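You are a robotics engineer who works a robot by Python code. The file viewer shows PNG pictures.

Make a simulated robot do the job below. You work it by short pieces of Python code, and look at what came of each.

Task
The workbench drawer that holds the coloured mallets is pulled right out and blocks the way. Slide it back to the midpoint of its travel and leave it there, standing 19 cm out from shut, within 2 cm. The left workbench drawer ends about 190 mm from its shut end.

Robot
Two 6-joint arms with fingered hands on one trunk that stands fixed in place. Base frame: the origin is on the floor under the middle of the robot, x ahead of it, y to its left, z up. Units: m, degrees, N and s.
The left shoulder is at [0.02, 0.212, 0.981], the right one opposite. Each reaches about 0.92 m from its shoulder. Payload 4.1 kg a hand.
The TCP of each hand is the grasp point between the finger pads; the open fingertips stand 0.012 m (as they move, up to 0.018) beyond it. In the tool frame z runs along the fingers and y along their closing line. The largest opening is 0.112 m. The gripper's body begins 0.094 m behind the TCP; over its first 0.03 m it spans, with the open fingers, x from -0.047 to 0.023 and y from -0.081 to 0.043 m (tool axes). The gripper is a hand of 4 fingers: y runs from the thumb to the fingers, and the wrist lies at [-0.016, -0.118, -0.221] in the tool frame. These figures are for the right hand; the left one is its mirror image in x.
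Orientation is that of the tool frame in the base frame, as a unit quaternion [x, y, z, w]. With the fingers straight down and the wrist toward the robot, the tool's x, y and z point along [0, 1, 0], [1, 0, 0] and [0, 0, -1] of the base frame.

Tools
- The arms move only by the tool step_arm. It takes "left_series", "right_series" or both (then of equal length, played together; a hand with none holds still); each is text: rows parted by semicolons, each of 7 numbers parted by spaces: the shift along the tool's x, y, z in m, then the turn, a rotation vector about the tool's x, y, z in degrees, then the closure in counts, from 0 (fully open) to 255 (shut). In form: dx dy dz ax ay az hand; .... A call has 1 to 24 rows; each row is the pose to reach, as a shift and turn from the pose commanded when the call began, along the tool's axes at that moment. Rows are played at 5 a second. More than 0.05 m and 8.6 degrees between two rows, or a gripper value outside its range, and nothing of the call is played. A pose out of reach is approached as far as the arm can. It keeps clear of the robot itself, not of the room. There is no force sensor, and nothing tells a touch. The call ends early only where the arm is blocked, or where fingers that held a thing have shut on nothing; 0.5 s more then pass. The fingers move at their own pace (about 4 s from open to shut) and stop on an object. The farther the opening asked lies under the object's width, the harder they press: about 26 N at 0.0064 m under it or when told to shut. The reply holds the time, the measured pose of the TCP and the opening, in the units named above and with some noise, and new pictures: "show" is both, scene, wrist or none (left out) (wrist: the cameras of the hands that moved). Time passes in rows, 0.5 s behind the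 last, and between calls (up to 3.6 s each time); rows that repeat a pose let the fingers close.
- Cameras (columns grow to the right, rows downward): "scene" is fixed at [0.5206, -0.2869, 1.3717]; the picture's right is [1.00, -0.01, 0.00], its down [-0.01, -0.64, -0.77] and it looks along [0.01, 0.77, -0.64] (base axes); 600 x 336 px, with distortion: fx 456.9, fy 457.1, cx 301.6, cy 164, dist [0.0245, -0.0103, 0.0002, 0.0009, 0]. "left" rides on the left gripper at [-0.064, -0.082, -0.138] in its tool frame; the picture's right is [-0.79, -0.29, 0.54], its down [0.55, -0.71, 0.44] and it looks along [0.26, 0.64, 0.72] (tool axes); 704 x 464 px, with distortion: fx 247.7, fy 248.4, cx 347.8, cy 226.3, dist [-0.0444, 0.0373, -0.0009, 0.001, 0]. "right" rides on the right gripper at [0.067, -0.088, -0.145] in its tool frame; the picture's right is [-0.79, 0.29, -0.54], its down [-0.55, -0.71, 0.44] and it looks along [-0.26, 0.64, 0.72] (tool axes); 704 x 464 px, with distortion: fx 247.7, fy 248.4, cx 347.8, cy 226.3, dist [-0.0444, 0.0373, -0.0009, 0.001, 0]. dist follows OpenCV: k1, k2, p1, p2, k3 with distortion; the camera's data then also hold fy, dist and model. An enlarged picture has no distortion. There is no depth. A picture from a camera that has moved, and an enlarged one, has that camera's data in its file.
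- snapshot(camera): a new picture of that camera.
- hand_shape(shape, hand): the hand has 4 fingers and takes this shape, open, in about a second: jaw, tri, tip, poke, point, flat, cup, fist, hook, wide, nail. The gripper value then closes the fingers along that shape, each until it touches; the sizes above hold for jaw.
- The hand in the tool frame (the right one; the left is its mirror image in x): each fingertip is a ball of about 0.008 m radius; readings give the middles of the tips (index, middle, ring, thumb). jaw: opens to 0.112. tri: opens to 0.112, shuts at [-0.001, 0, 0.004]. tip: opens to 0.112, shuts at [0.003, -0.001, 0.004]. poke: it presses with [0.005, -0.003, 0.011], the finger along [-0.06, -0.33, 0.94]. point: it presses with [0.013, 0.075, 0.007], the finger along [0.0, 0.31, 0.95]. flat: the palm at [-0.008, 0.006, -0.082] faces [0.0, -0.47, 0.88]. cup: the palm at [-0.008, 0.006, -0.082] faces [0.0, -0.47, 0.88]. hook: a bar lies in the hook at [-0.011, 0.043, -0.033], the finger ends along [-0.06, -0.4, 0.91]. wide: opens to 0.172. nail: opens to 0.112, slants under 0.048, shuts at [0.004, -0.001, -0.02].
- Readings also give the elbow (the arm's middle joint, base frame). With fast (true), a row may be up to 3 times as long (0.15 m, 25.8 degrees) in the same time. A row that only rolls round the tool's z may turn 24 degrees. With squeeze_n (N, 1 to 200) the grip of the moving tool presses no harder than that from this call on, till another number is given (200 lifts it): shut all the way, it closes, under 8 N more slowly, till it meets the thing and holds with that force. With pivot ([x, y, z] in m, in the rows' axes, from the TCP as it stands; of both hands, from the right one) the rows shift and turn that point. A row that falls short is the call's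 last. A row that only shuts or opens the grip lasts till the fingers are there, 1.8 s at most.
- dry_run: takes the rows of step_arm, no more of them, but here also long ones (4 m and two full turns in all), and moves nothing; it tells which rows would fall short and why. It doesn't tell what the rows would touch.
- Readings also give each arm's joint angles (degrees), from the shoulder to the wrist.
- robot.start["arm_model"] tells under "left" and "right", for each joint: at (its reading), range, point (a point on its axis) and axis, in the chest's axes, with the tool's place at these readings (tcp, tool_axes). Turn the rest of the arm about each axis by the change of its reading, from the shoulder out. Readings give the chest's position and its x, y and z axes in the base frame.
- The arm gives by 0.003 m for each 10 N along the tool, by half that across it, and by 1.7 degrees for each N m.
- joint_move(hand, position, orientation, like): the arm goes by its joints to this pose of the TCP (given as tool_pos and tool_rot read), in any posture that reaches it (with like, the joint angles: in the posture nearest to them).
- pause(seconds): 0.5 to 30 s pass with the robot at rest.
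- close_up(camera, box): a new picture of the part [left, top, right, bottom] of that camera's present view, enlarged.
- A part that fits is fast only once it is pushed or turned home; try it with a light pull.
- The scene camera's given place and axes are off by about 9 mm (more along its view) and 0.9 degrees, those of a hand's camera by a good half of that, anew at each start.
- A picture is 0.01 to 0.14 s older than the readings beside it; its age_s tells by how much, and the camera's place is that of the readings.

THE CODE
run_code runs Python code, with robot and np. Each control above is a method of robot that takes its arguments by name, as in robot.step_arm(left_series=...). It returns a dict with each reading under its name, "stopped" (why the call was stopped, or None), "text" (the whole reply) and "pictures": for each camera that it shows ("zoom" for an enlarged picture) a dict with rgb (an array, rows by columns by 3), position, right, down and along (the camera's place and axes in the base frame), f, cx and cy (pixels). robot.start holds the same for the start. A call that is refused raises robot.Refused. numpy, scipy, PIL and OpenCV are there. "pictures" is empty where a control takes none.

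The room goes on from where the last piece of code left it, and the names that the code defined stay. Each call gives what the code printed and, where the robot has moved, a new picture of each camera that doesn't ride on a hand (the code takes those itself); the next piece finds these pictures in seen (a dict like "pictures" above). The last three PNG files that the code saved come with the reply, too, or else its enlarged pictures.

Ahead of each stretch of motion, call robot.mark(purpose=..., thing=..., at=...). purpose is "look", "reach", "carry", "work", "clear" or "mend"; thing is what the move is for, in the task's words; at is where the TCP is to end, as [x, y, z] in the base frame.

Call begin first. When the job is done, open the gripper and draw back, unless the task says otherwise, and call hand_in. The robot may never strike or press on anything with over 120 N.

Request:
begin()

```text
The code runs in /workdir/runs/start0.
time: 0.0
left_tool_pos: [0.4531, 0.4552, 0.9828]
left_tool_rot: [0.592, 0.806, 0.0, -0.001]
left_grip_width: 0.1117
left_shape: jaw
left_fingertips: [[-0.0122, 0.0628, 0.0047], [0.0107, 0.0643, 0.0038], [0.034, 0.064, 0.0002], [0.0, -0.0639, 0.0013]]
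left_joint angles: [16.5, 3.3, 0.0, 119.7, -51.2, 19.5, 37.5]
left_elbow: [0.0744, 0.3538, 1.3241]
right_tool_pos: [0.5352, -0.0008, 0.9558]
right_tool_rot: [0.593, 0.806, -0.001, 0.0]
right_grip_width: 0.1118
right_shape: jaw
right_fingertips: [[0.0113, 0.0631, 0.0038], [-0.0111, 0.0639, 0.0044], [-0.0338, 0.065, 0.0001], [-0.0007, -0.0638, 0.0017]]
right_joint angles: [-30.4, 30.6, 0.0, 113.8, -73.5, 23.5, 73.0]
right_elbow: [0.208, -0.2112, 1.3045]
chest position: [-0.0007, 0.0009, 0.9801]
chest axes: [[1.0, 0.0, 0.0], [0.0, 1.0, 0.0], [0.0, 0.0, 1.0]]
at 0 s; pictures: scene
```

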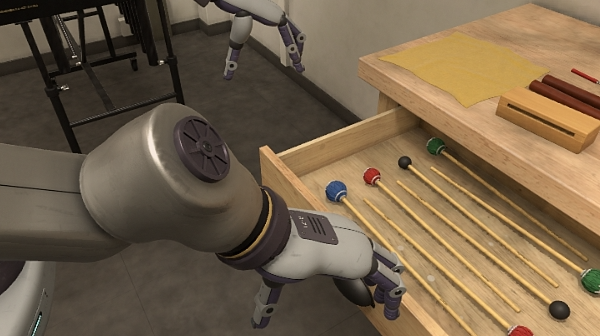

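```python
from PIL import Image
import json
print(robot.start.keys())
print(robot.start['arm_model'])
P0={}
for c in ['scene','left','right']:
    r=robot.snapshot(camera=c)
    p=r['pictures'][c]
    P0[c]=p
    print(c,{k:v for k,v in p.items() if k!='rgb'})
    im=Image.fromarray(p['rgb']); im=im.resize((im.width*2,im.height*2),Image.LANCZOS); im.save(f'{c}0.png')
print(r['text'])
```

```text
dict_keys(['stopped', 'text', 'time', 'left_tool_pos', 'left_tool_rot', 'left_grip_width', 'left_shape', 'left_fingertips', 'left_joint angles', 'left_elbow', 'right_tool_pos', 'right_tool_rot', 'right_grip_width', 'right_shape', 'right_fingertips', 'right_joint angles', 'right_elbow', 'chest position', 'chest axes', 'pictures', 'arm_model'])
{'left': {'at': [16.53, 3.32, 0.0, 119.7, -51.2, 19.49, 37.54], 'range': [[-129.0, 129.0], [-84.0, 118.0], [0.0, 0.0], [2.0, 147.0], [-164.0, 164.0], [-115.0, 115.0], [-172.0, 172.0]], 'point': [[0.02, 0.1566, -0.1514], [0.02, 0.2119, 0.0], [0.0262, 0.2519, 0.1041], [0.0754, 0.3541, 0.3415], [0.1666, 0.3732, 0.3148], [0.3345, 0.4367, 0.2244], [0.3747, 0.4492, 0.1685]], 'axis': [[0.0, 0.3429, 0.9394], [-0.2845, 0.9005, -0.3287], [0.0, 0.0, 0.0], [-0.2845, 0.9005, -0.3287], [-0.8039, -0.0373, 0.5937], [0.2289, 0.9018, 0.3665], [-0.5746, -0.1788, 0.7987]], 'slides': [False, False, False, False, False, False, False], 'tcp': [0.4522, 0.456, 0.003], 'tool_axes': [[-0.2973, 0.9548, -0.0002], [0.9548, 0.2973, -0.0001], [0.0, -0.0002, -1.0]]}, 'right': {'at': [-30.38, 30.58, 0.0, 113.83, -73.51, 23.45, 73.05], 'range': [[-129.0, 129.0], [-84.0, 118.0], [0.0, 0.0], [2.0, 147.0], [-164.0, 164.0], [-115.0, 115.0], [-172.0, 172.0]], 'point': [[0.02, -0.1566, -0.1514], [0.02, -0.2119, 0.0], [0.069, -0.2179, 0.1002], [0.2103, -0.2107, 0.3219], [0.2809, -0.154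, 0.2874], [0.4279, -0.0512, 0.1968], [0.4681, -0.0386, 0.1409]], 'axis': [[0.0, 0.3429, -0.9394], [-0.5057, 0.8104, 0.2958], [0.0, 0.0, 0.0], [-0.5057, 0.8104, 0.2958], [0.5022, 0.5553, -0.6629], [-0.8162, 0.051, -0.5756], [0.5745, 0.1791, -0.7987]], 'slides': [False, False, False, False, False, False, False], 'tcp': [0.5358, -0.0002, -0.0246], 'tool_axes': [[-0.2975, 0.9547, 0.0], [0.9547, 0.2975, -0.0001], [-0.0001, 0.0, -1.0]]}}
scene {'position': array([ 0.5206, -0.2869,  1.3717]), 'right': array([ 0.9999, -0.0104,  0.    ]), 'down': array([-0.0067, -0.6439, -0.7651]), 'along': array([ 0.0079,  0.7651, -0.6439]), 'f': 456.9, 'cx': 301.6, 'cy': 164.0, 'fy': 457.1, 'dist': array([ 0.0245, -0.0103,  0.0002,  0.0009,  0.    ]), 'model': 'radial', 'age_s': 0.049}
left {'position': array([0.3935, 0.3688, 1.1216]), 'right': array([-0.0383, -0.8413, -0.5393]), 'down': array([-0.843 ,  0.317 , -0.4346]), 'along': array([ 0.5366,  0.4379, -0.7214]), 'f': 247.7, 'cx': 347.8, 'cy': 226.3, 'fy': 248.4, 'dist': array([-0.0444,  0.0373, -0.0009,  0.001 ,  0.    ]), 'model': 'radial', 'age_s': 0.044}
right {'position': array([0.4317, 0.0373, 1.1027]), 'right': array([ 0.5099, -0.6713,  0.5379]), 'down': array([-0.5145, -0.7392, -0.4347]), 'along': array([ 0.6895, -0.0551, -0.7223]), 'f': 247.7, 'cx': 347.8, 'cy': 226.3, 'fy': 248.4, 'dist': array([-0.0444,  0.0373, -0.0009,  0.001 ,  0.    ]), 'model': 'radial', 'age_s': 0.026}
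taken
at 0 s; pictures: scene0.png, left0.png, right0.png
```

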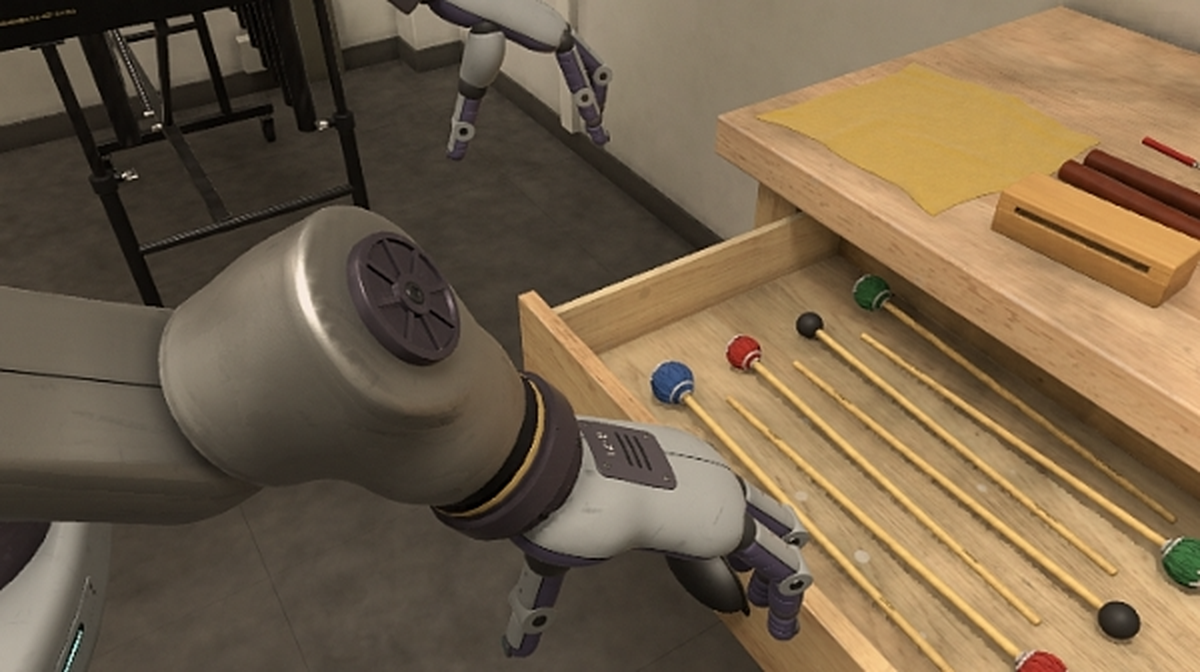

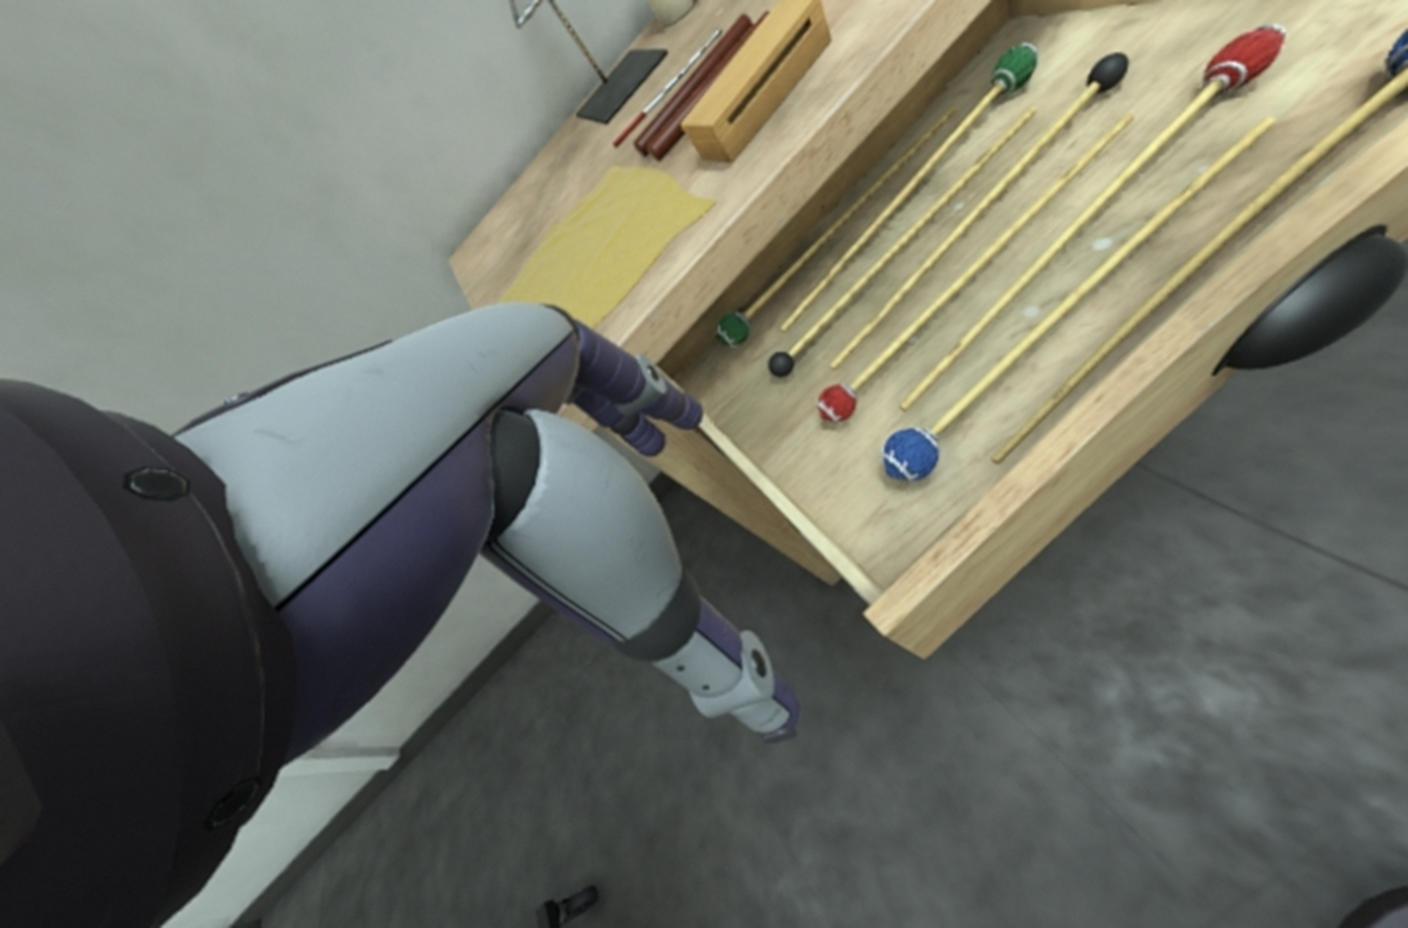

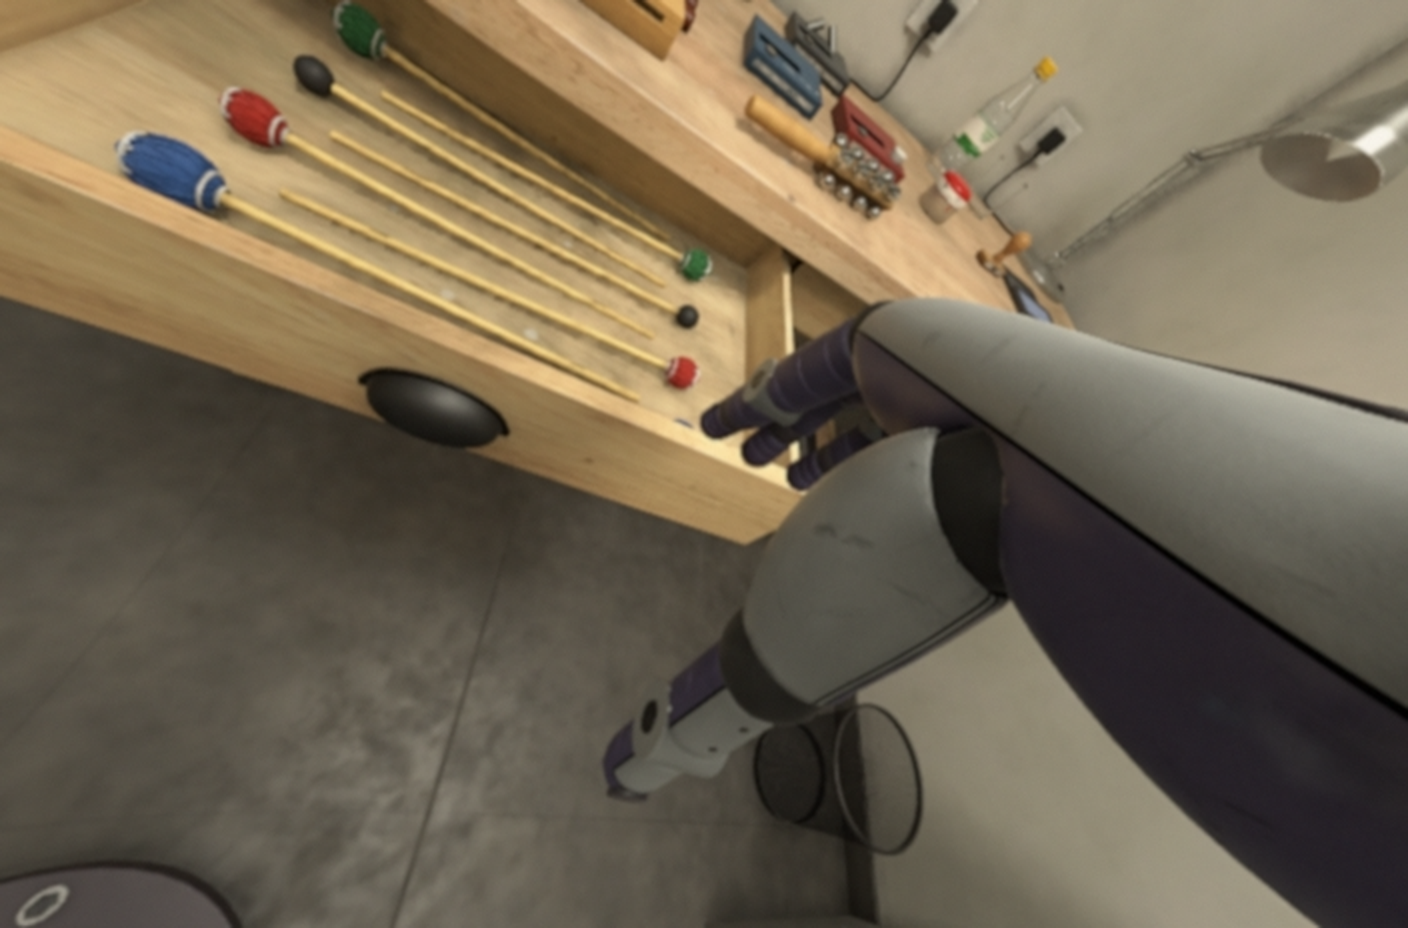

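```python
import cv2
from scipy.spatial.transform import Rotation as Rot
def ray(p,u,v):
    K=np.array([[p['f'],0,p['cx']],[0,p.get('fy',p['f']),p['cy']],[0,0,1.]])
    d=p.get('dist',None)
    if d is None: d=np.zeros(5)
    x=cv2.undistortPointsIter(np.array([[[u,v]]],float),K,np.array(d,float),None,None,(3,100,1e-9))[0,0]
    r=np.array(p['right'])*x[0]+np.array(p['down'])*x[1]+np.array(p['along'])
    return np.array(p['position']),r/np.linalg.norm(r)
def proj(p,X):
    K=np.array([[p['f'],0,p['cx']],[0,p.get('fy',p['f']),p['cy']],[0,0,1.]])
    d=p.get('dist',None)
    if d is None: d=np.zeros(5)
    X=np.atleast_2d(X)-p['position']
    c=np.stack([X@p['right'],X@p['down'],X@p['along']],1)
    return cv2.projectPoints(c,np.zeros(3),np.zeros(3),K,np.array(d,float))[0][:,0]
def tri(rs):
    A=np.zeros((3,3));b=np.zeros(3)
    for o,d in rs:
        M=np.eye(3)-np.outer(d,d);A+=M;b+=M@o
    X=np.linalg.solve(A,b)
    return X,[round(float(np.linalg.norm(np.cross(X-o,d))),4) for o,d in rs]
def atz(r,z):
    o,d=r; return o+d*(z-o[2])/d[2]
def h(c,u,v): return ray(P0[c],(u+.5)/2-.5,(v+.5)/2-.5)
pts={'blue':dict(scene=(672,382),left=(910,454),right=(168,170)),
'red':dict(scene=(743,352),left=(837,403),right=(253,116)),
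'black':dict(scene=(809,324),left=(781,364),right=(313,75)),
'green':dict(scene=(871,292),left=(733,329),right=(358,30)),
'black2':dict(scene=(1118,620),left=(1108,71),right=(687,316)),
'green2':dict(scene=(1187,562),left=(1016,66),right=(696,264)),
'frontTL_out':dict(scene=(519,296),left=(886,636)),
'frontTL_in':dict(scene=(533,291),left=(864,613)),
'handleL':dict(left=(1215,373),right=(360,381)),
'handleR':dict(left=(1385,228),right=(508,434)),
'block':dict(scene=(1157,306),left=(831,40),right=(665,57)),
}
for k,v in pts.items():
    X,e=tri([h(c,*uv) for c,uv in v.items()]); print(k,X.round(4),e)
Z={}
for n,c,b in [('a','scene',[240,40,440,200]),('b','left',[380,220,520,350]),('c','right',[330,90,470,290])]:
    r=robot.close_up(camera=c,box=b); Z[n]=r['pictures']['zoom']; print(Z[n]['rgb'].shape,{k:v for k,v in Z[n].items() if k!='rgb'})
    Image.fromarray(Z[n]['rgb']).save(f'z{n}.png')
```

```text
blue [0.5938 0.3985 0.737 ] [0.0113, 0.0072, 0.0135]
red [0.6723 0.4466 0.7342] [0.0112, 0.0049, 0.0125]
black [0.7509 0.4955 0.7305] [0.0109, 0.0039, 0.0125]
green [0.8288 0.5446 0.7368] [0.0114, 0.0032, 0.0132]
black2 [0.9405 0.1313 0.7205] [0.0084, 0.0029, 0.007]
green2 [1.0157 0.1806 0.7307] [0.0096, 0.002, 0.0086]
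frontTL_out [0.448  0.4327 0.8114] [0.0047, 0.0047]
frontTL_in [0.4622 0.4419 0.8112] [0.0056, 0.0056]
handleL [0.5811 0.2173 0.7475] [0.006, 0.006]
handleR [0.6398 0.1285 0.7476] [0.0067, 0.0067]
block [1.006  0.3414 0.8756] [0.0091, 0.0046, 0.0128]
(332, 600, 3) {'position': array([ 0.5206, -0.2869,  1.3717]), 'right': array([ 0.9999, -0.0104,  0.    ]), 'down': array([-0.0067, -0.6439, -0.7651]), 'along': array([ 0.0079,  0.7651, -0.6439]), 'f': 949.5, 'cx': 220.6, 'cy': 257.0, 'age_s': 0.049}
(461, 704, 3) {'position': array([0.3935, 0.3688, 1.1216]), 'right': array([-0.0383, -0.8413, -0.5393]), 'down': array([-0.843 ,  0.317 , -0.4346]), 'along': array([ 0.5366,  0.4379, -0.7214]), 'f': 869.2, 'cx': -10.3, 'cy': 21.9, 'age_s': 0.044}
(461, 704, 3) {'position': array([0.4317, 0.0373, 1.1027]), 'right': array([ 0.5099, -0.6713,  0.5379]), 'down': array([-0.5145, -0.7392, -0.4347]), 'along': array([ 0.6895, -0.0551, -0.7223]), 'f': 566.2, 'cx': 231.4, 'cy': 313.9, 'age_s': 0.026}
at 0 s; pictures: za.png, zb.png, zc.png
```

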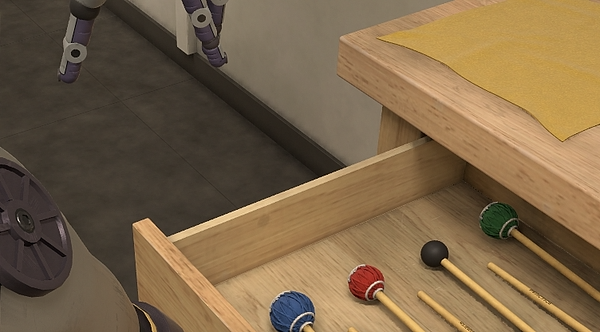

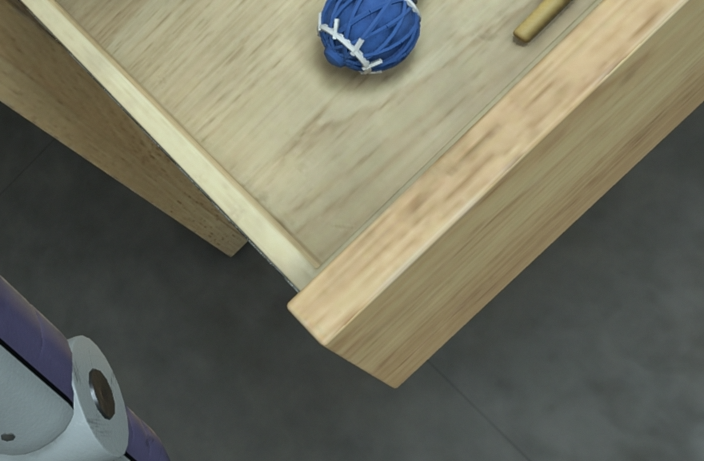

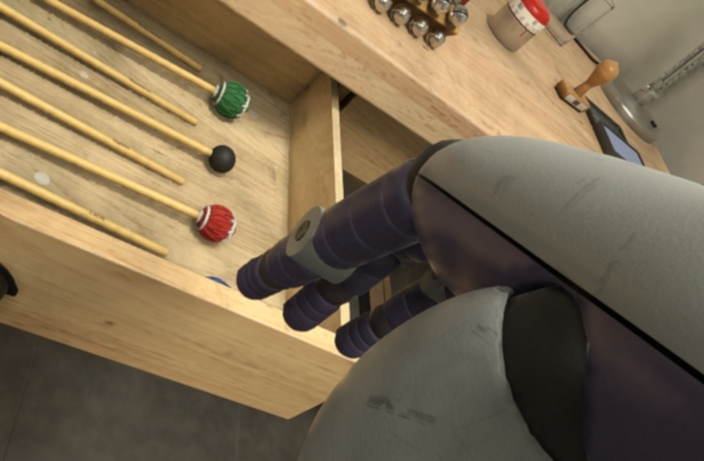

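```python
def zoom(n,c,b,s=2,gam=1.0):
    r=robot.close_up(camera=c,box=b); Z[n]=r['pictures']['zoom']; Z[n]['cam']=c
    a=(255*(Z[n]['rgb']/255.)**gam).astype(np.uint8)
    im=Image.fromarray(a); im=im.resize((im.width*s,im.height*s),Image.LANCZOS); im.save(f'z{n}.png')
    print(n,Z[n]['f'],Z[n]['cx'],Z[n]['cy'])
zoom('d','scene',[340,50,460,150],gam=.8)
zoom('e','right',[370,115,470,200],gam=.7)
zoom('f','left',[270,150,380,240],gam=.8)
```

```text
d 1519.9 -26.4 378.2
e 1328.8 -38.7 601.3
f 1262.3 469.4 390.5
at 0 s; pictures: zd.png, ze.png, zf.png
```

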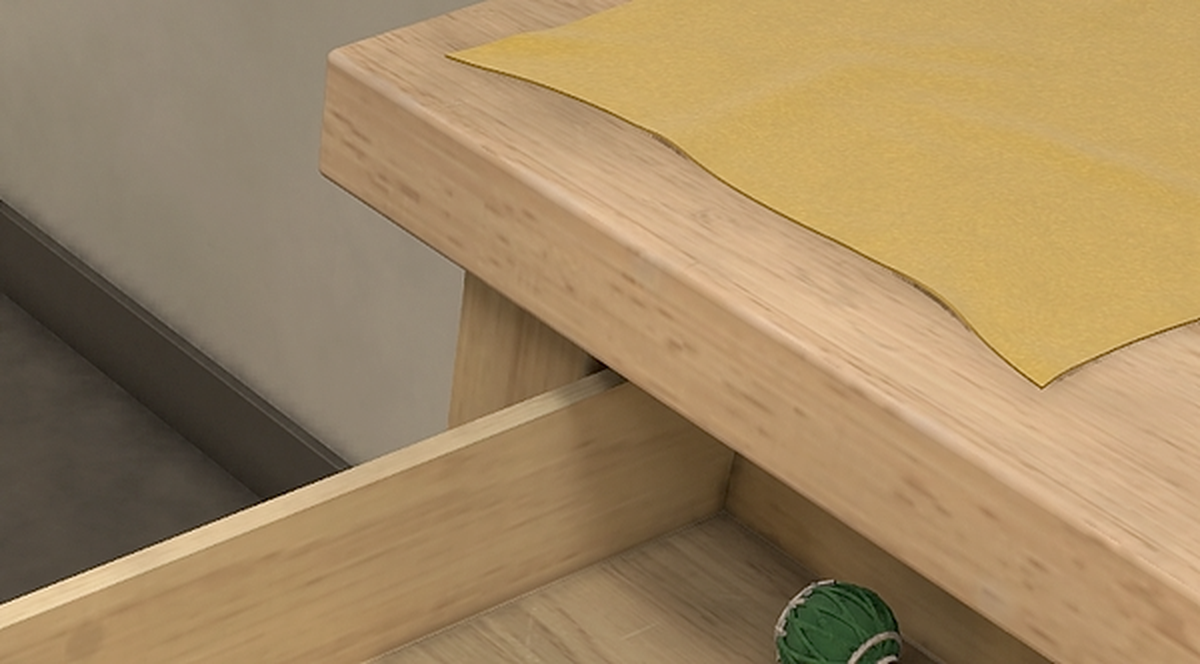

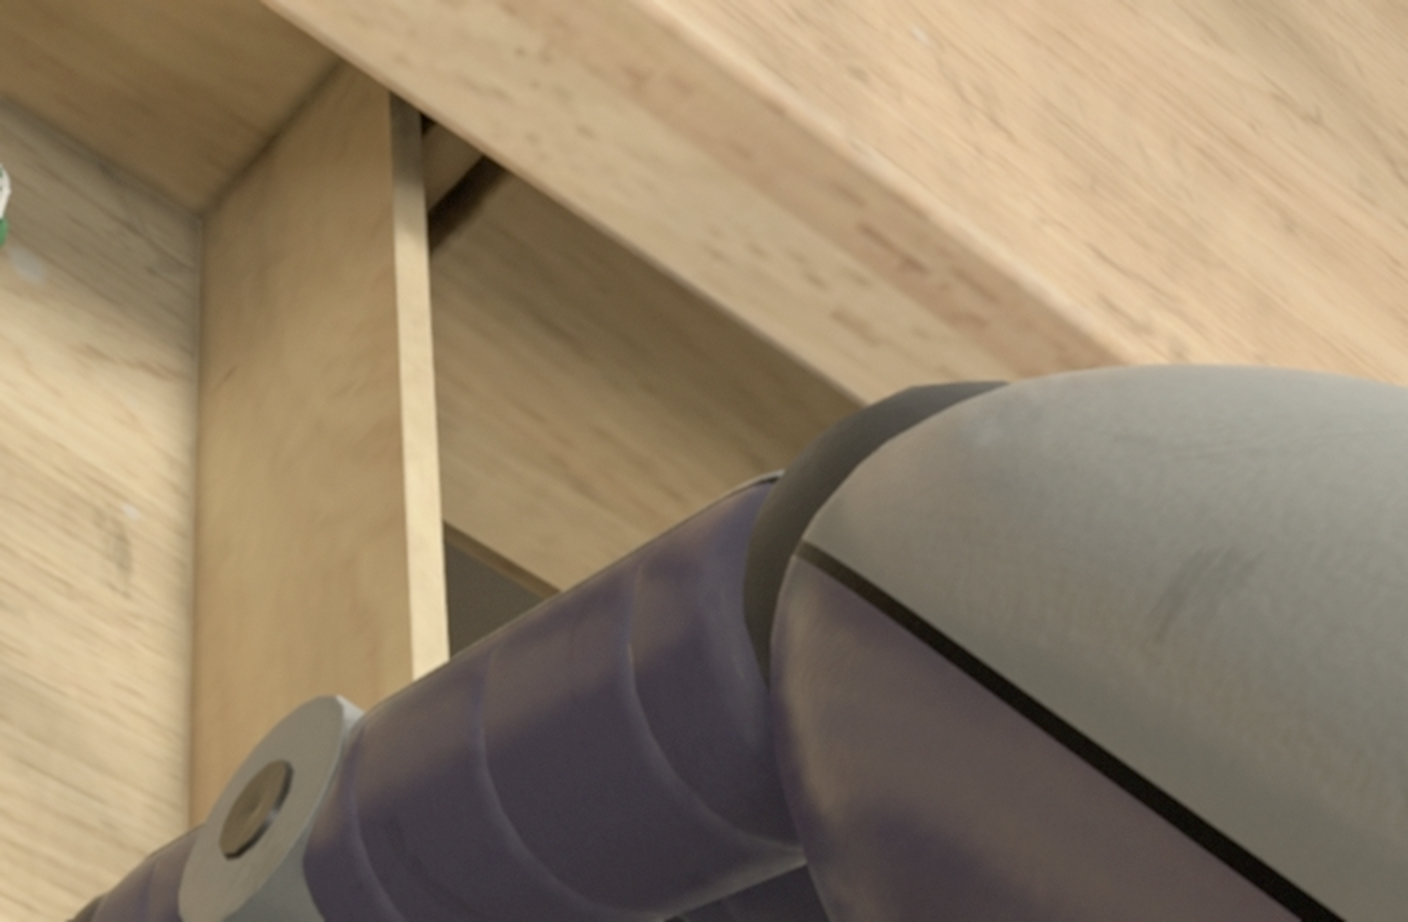

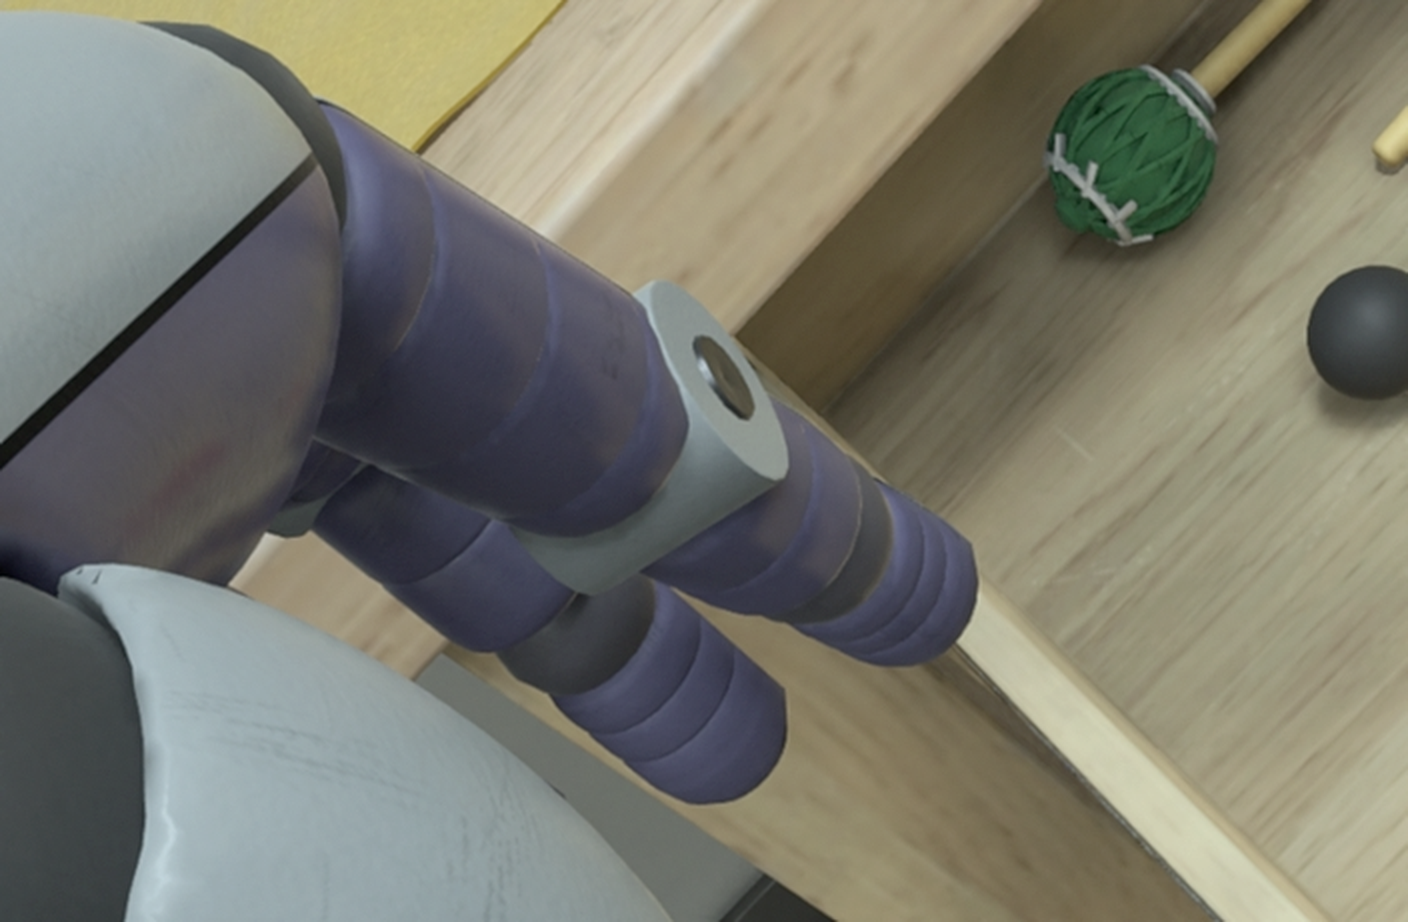

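```python
zoom('g','right',[150,150,290,250],gam=.8)
zoom('h','left',[580,70,704,220],gam=.8)
zoom('i','scene',[230,230,430,336],gam=.8)
```

```text
g 1129.0 942.0 350.6
h 765.6 -527.9 477.8
i 1373.8 215.2 -188.2
at 0 s; pictures: zg.png, zh.png, zi.png
```

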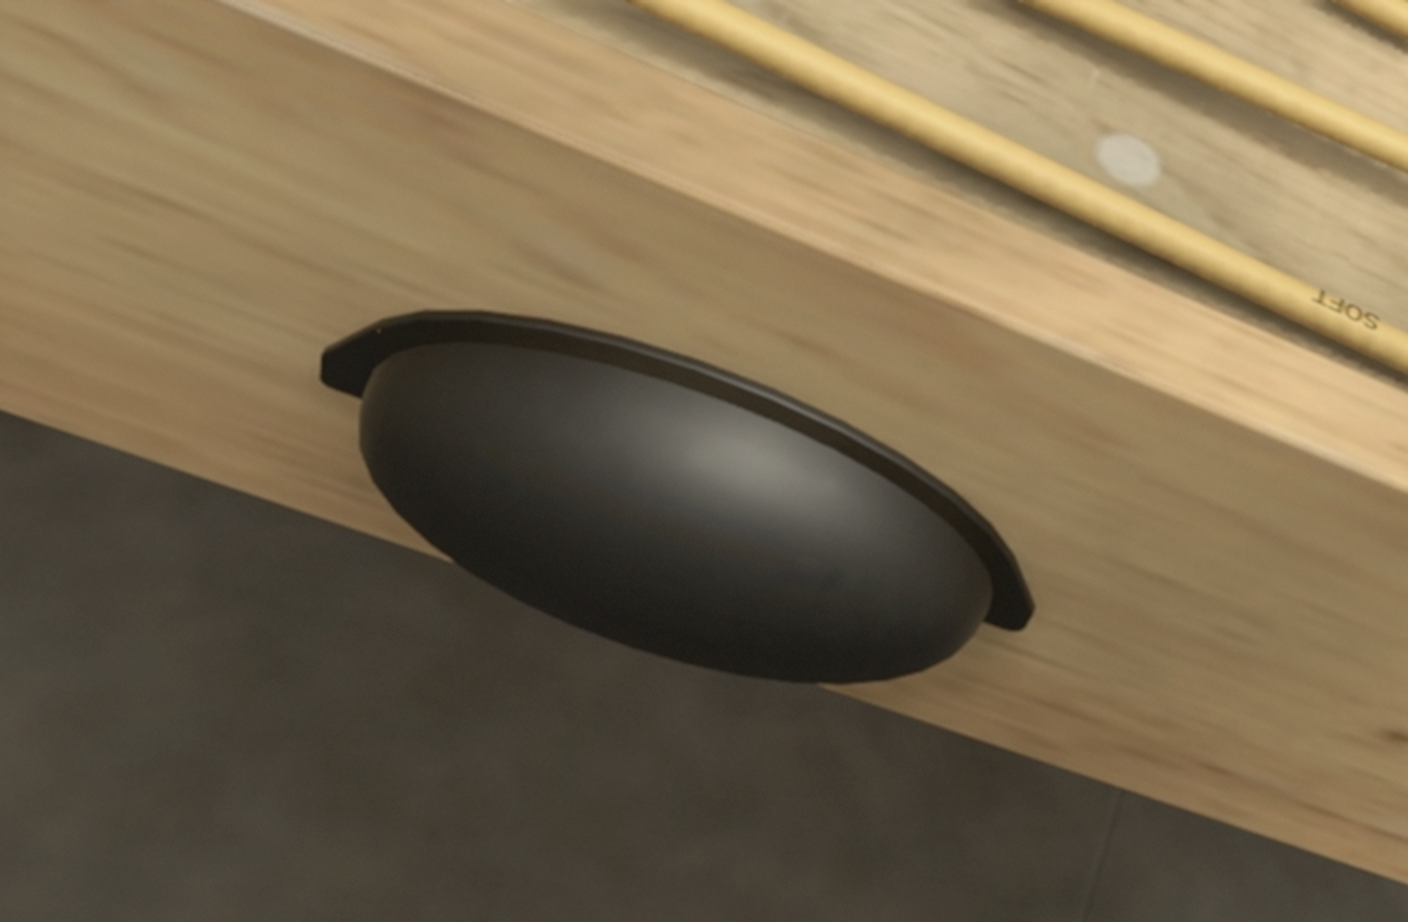

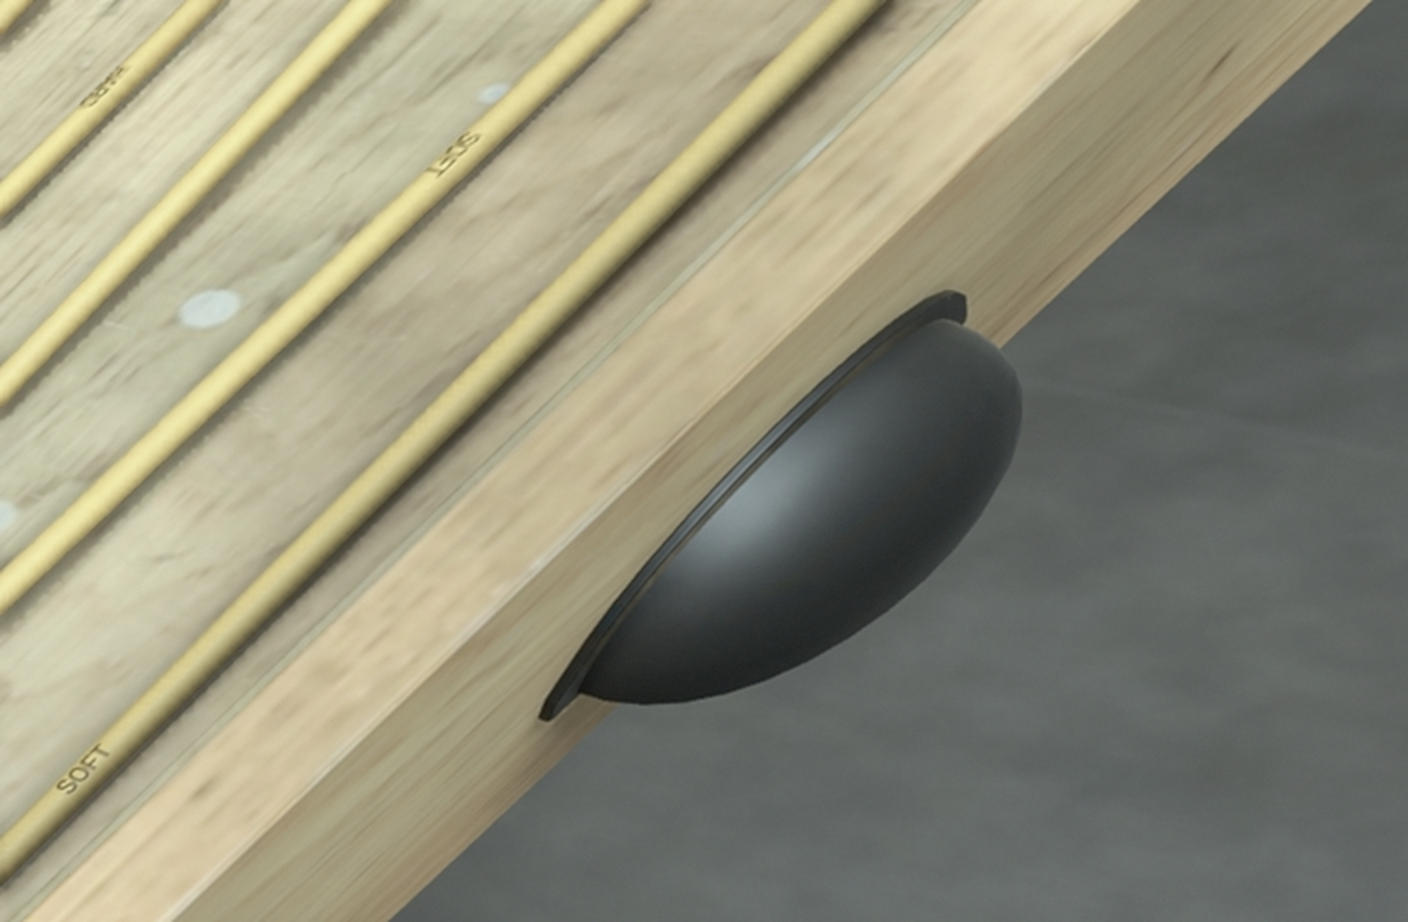

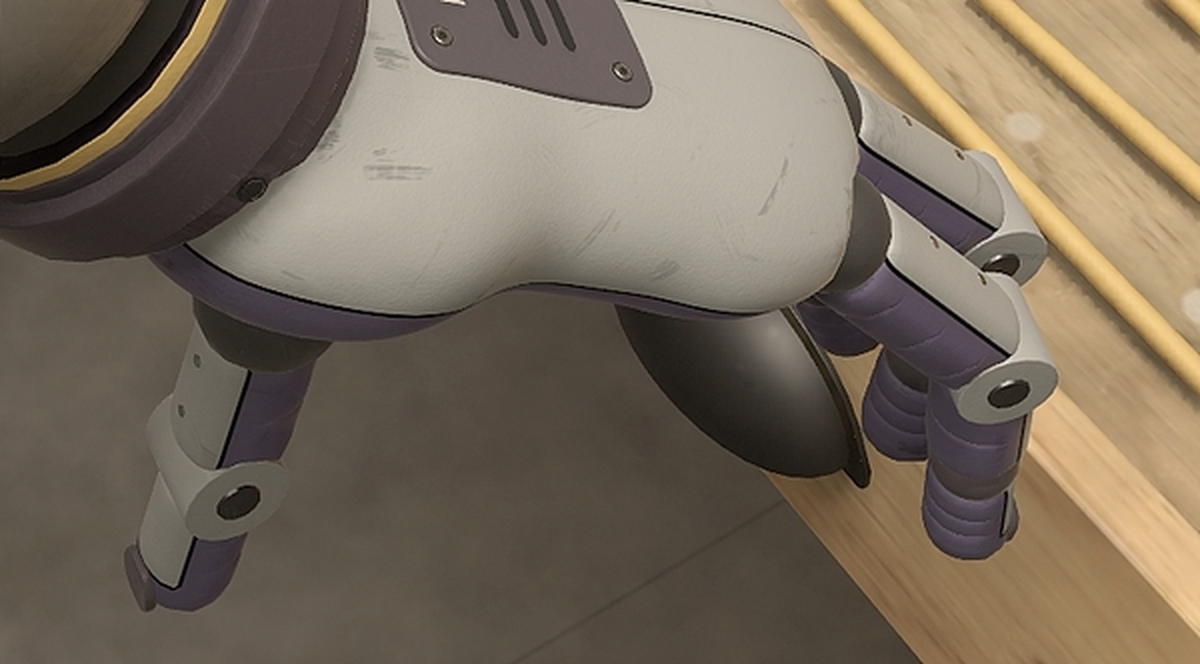

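```python
zoom('j','right',[140,0,400,220])
zoom('k','left',[340,0,660,250])
zoom('l','scene',[310,120,600,336])
```

```text
j 516.2 517.0 473.6
k 453.8 79.7 416.9
l 704.4 117.8 67.7
at 0 s; pictures: zj.png, zk.png, zl.png
```

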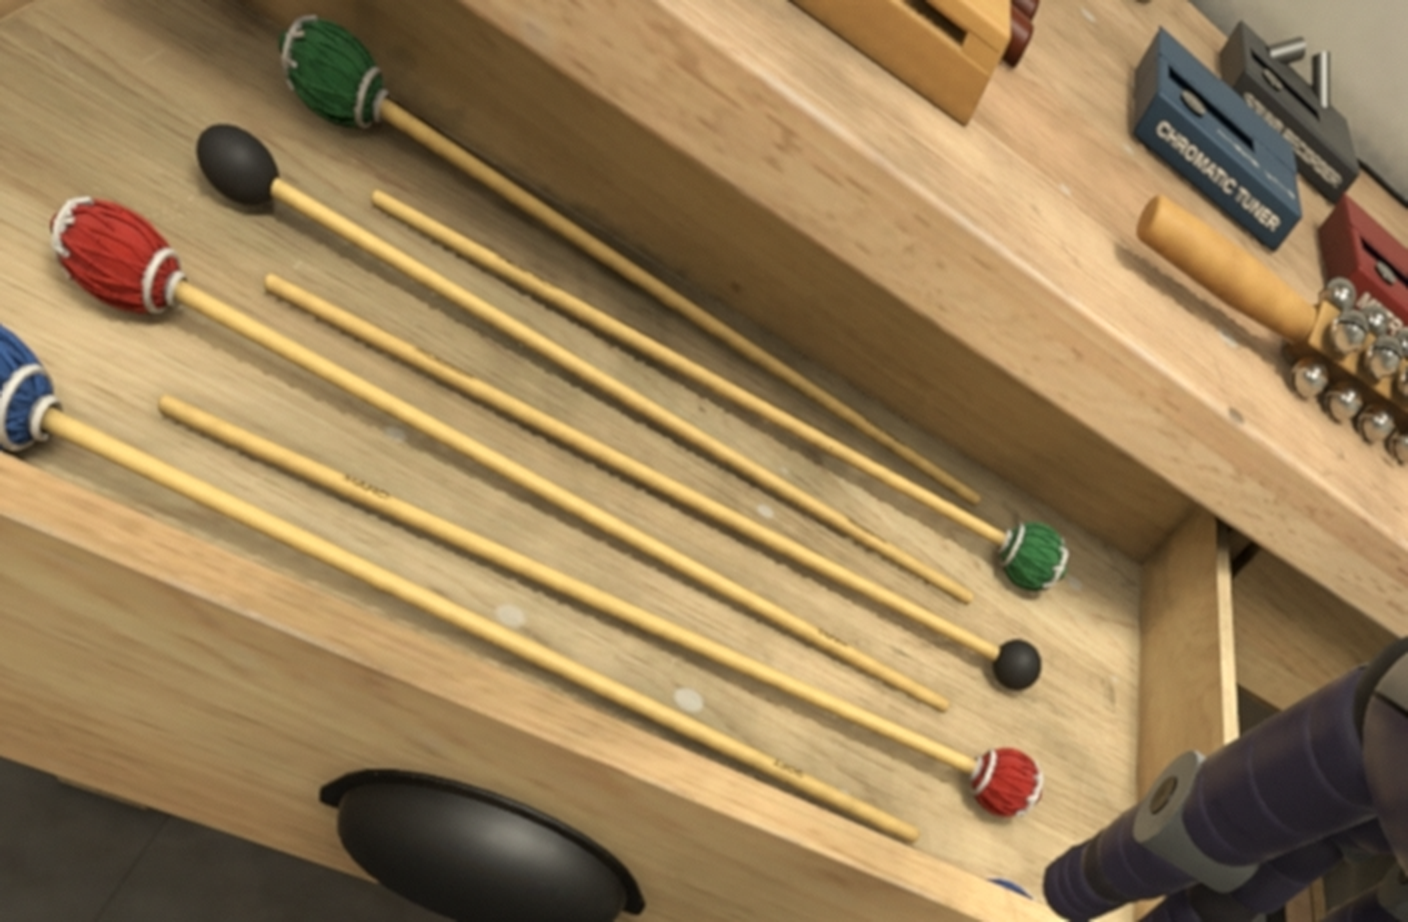

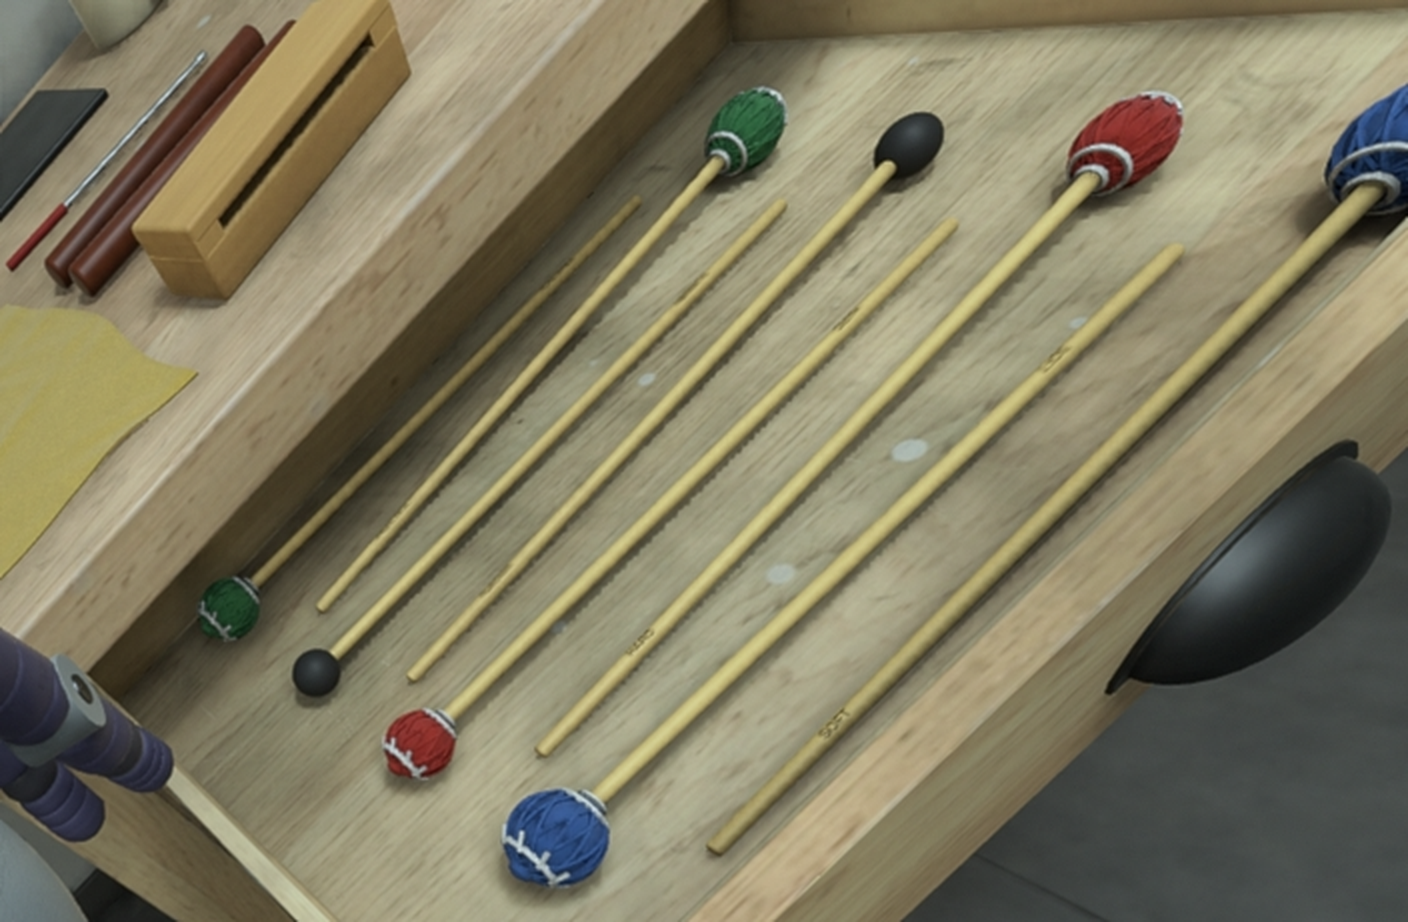

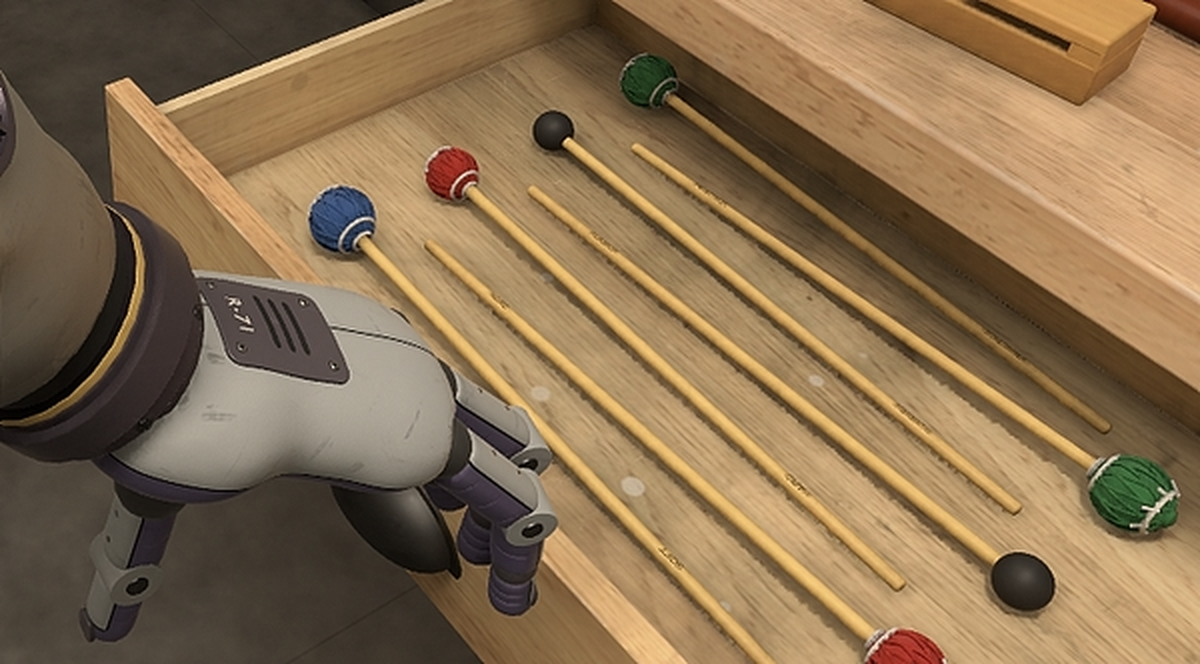

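```python
from scipy.optimize import least_squares
Z['a']['cam']='scene';Z['b']['cam']='left';Z['c']['cam']='right'
for c in P0: P0[c]['cam']=c; Z[c]=P0[c]
SC={'a':1,'b':1,'c':1}
def ob(n,u,v):
    s=SC.get(n,2); o,d=ray(Z[n],(u+.5)/s-.5,(v+.5)/s-.5); return (Z[n]['cam'],d)
free={
'bk1':[('j',237,164),('k',316,672),('l',553,130)],
'bk2':[('j',1017,664),('k',909,145),('l',1022,581)],
'sp1':[('j',510,615),('k',780,574),('l',540,393)],
'sp2':[('j',688,699),('k',909,450),('l',632,486)],
'sp3':[('j',765,511),('k',646,379),('l',815,381)],
'g1':[('j',332,72),('k',229,608),('l',648,81)],
'g2':[('j',1034,556),('k',747,129),('l',1133,493)],
'r1':[('j',114,255),('k',420,744),('l',452,173)],
'blk':[('j',966,123),('k',410,73),('l',1080,104)],
'e1':[('j',376,197),('k',321,609),('l',634,147)],
'e2':[('j',268,282),('k',413,678),('l',531,189)],
'e3':[('j',163,403),('k',541,752),('l',427,244)],
'e4':[('j',978,499),('k',638,201),('l',1108,429)],
'e5':[('j',970,599),('k',783,203),('l',1018,510)],
'e6':[('j',947,706),('k',954,222),('l',902,585)],
'hR':[('g',1026,628),('h',966,303),('i',864,487)],
'hL':[('g',322,379),('h',547,720)],
'cloth':[('k',197,373),('d',1042,386)],
'backTL':[('scene',1061,6),('left',449,260)],
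}
free={k:[ob(*o) for o in v] for k,v in free.items()}
# bench frame: a = along slide (inwards), b = to left, z
names=dict(th=np.radians(32),aF=.61,aFi=.628,bL=.13,bR=-.48,zT=.81,zB=.70,aBack=1.03,zFl=.715,biL=.11,biR=-.46,aTop=.96,zTop=.87,zU=.82,bTop=.25,zS=.8,aN=.99)
struct=[ # (a,b,z) None = free along
(('aF','bL','zT'),[('b',325,346),('l',106,86)]),
(('aFi','bL','zT'),[('b',287,305),('l',128,78)]),
(('aF','bL','zB'),[('b',396,388)]),
(('aF','bR','zB'),[('c',289,419)]),
(('aF',None,'zT'),[('g',230,0),('g',1400,486),('h',175,920),('h',1135,2),('b',688,3),('i',1196,631)]),
(('aF',None,'zB'),[('g',2,410),('g',1400,881),('h',390,920),('h',1370,2),('b',702,101),('i',920,662)]),
(('aBack','biL','zFl'),[('d',723,511)]),
(('aBack','biR','zFl'),[('e',201,218),('k',732,41)]),
((None,'biR','zFl'),[('e',190,800),('k',1400,9)]),
((None,'biL','zFl'),[('d',370,662),('l',232,175)]),
((None,'biL','zS'),[('d',2,628),('d',620,384),('l',168,115),('b',318,264),('b',80,2)]),
((None,'biR','zS'),[('e',390,100),('e',414,675)]),
(('aTop',None,'zU'),[('e',265,2),('e',862,402),('d',1045,662),('k',92,670),('k',708,2),('l',1198,417),('j',400,2)]),
(('aTop','bTop','zU'),[('d',320,172)]),
(('aTop',None,'zTop'),[('e',650,2),('e',1135,360),('d',1198,615),('d',333,54),('k',20,640),('k',590,2)]),
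(('aN',None,'zB'),[('e',446,521),('e',562,590)]),
]
struct=[(s,[ob(*o) for o in v]) for s,v in struct]
cams=['scene','left','right']
nk=list(names); fk=list(free)
x0=np.r_[np.zeros(18),[names[k] for k in nk],np.concatenate([tri([(P0[c]['position'],d) for c,d in free[k]])[0] for k in fk])]
def unpack(x):
    C={c:(P0[c]['position']+x[6*i:6*i+3],Rot.from_rotvec(x[6*i+3:6*i+6]).as_matrix()) for i,c in enumerate(cams)}
    N=dict(zip(nk,x[18:18+len(nk)])); F=dict(zip(fk,x[18+len(nk):].reshape(-1,3))); return C,N,F
def res(x):
    C,N,F=unpack(x); r=[]
    for i,c in enumerate(cams):
        k=1 if c=='scene' else .55
        r+=list(x[6*i:6*i+3]/(.006*k))+list(x[6*i+3:6*i+6]/np.radians(.55*k))
    sg=.0012
    for k in fk:
        for c,d in free[k]:
            o,R=C[c]; v=F[k]-o; r+=list(np.cross(v/np.linalg.norm(v),R@d)/sg)
    B=Rot.from_euler('z',N['th']).as_matrix()
    for s,obs in struct:
        X=B@np.array([N[k] if k else 0 for k in s])
        for c,d in obs:
            o,R=C[c]; v=X-o
            if None in s:
                n=np.cross(v,B[:,s.index(None)]); r.append(n@(R@d)/np.linalg.norm(n)/.002)
            else: r+=list(np.cross(v/np.linalg.norm(v),R@d)/.002)
    return np.array(r)
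sol=least_squares(res,x0,loss='soft_l1')
C,N,F=unpack(sol.x); cov=np.linalg.inv(sol.jac.T@sol.jac); sd=np.sqrt(np.diag(cov))
print(sol.cost,len(sol.fun),np.abs(sol.fun).max())
for i,c in enumerate(cams): print(c,sol.x[6*i:6*i+3].round(4),np.degrees(sol.x[6*i+3:6*i+6]).round(2))
for i,k in enumerate(nk): print(k,round(N[k],4),round(sd[18+i],4))
B=Rot.from_euler('z',N['th']).as_matrix(); print(np.degrees(N['th']))
for k in fk: print(k,F[k].round(4),(B.T@F[k]).round(4))
```

```text
51.48455381629972 248 9.603033507011265
scene [ 0.0009  0.0039 -0.    ] [0.36 0.33 0.35]
left [-0.0148 -0.0001  0.0109] [ 0.09  0.42 -0.07]
right [ 0.0065 -0.001  -0.0104] [ 0.05  0.28 -0.26]
th 0.5617 0.0046
aF 0.6018 0.0059
aFi 0.6193 0.006
bL 0.1365 0.005
bR -0.4991 0.0072
zT 0.8166 0.0086
zB 0.6972 0.0099
aBack 1.036 0.0097
zFl 0.7122 0.01
biL 0.1188 0.0051
biR -0.4817 0.0075
aTop 0.9334 0.0098
zTop 0.8716 0.0088
zU 0.8239 0.0095
bTop 0.2481 0.0105
zS 0.7906 0.0092
aN 0.9932 0.0097
32.18272728836089
bk1 [0.7491 0.4986 0.7259] [0.8995 0.023  0.7259]
bk2 [0.9266 0.1293 0.7255] [ 0.8532 -0.3841  0.7255]
sp1 [0.7034 0.2696 0.7093] [ 0.7389 -0.1465  0.7093]
sp2 [0.7438 0.2018 0.7096] [ 0.737  -0.2254  0.7096]
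sp3 [0.8717 0.2777 0.7095] [ 0.8857 -0.2292  0.7095]
g1 [0.8275 0.5478 0.7321] [0.9921 0.0229 0.7321]
g2 [1.0052 0.1786 0.732 ] [ 0.9459 -0.3843  0.732 ]
r1 [0.6692 0.4486 0.7296] [0.8053 0.0232 0.7296]
blk [0.9978 0.3382 0.874 ] [ 1.0246 -0.2452  0.874 ]
e1 [0.8081 0.4915 0.7151] [ 0.9457 -0.0144  0.7151]
e2 [0.7255 0.4465 0.7151] [ 0.8518 -0.0085  0.7151]
e3 [0.6489 0.3945 0.7145] [ 0.7594 -0.0117  0.7145]
e4 [1.026  0.2354 0.7148] [ 0.9937 -0.3473  0.7148]
e5 [0.9499 0.1801 0.7145] [ 0.8999 -0.3535  0.7145]
e6 [0.8687 0.1333 0.715 ] [ 0.8062 -0.3498  0.715 ]
hR [0.6318 0.1207 0.7459] [ 0.599  -0.2344  0.7459]
hL [0.5768 0.2115 0.7399] [ 0.6008 -0.1283  0.7399]
cloth [0.8499 0.4875 0.8728] [ 0.979  -0.04    0.8728]
backTL [1.1874 1.0419 0.8736] [1.5599 0.2494 0.8736]
at 0 s; pictures: none, as the robot has not moved
```

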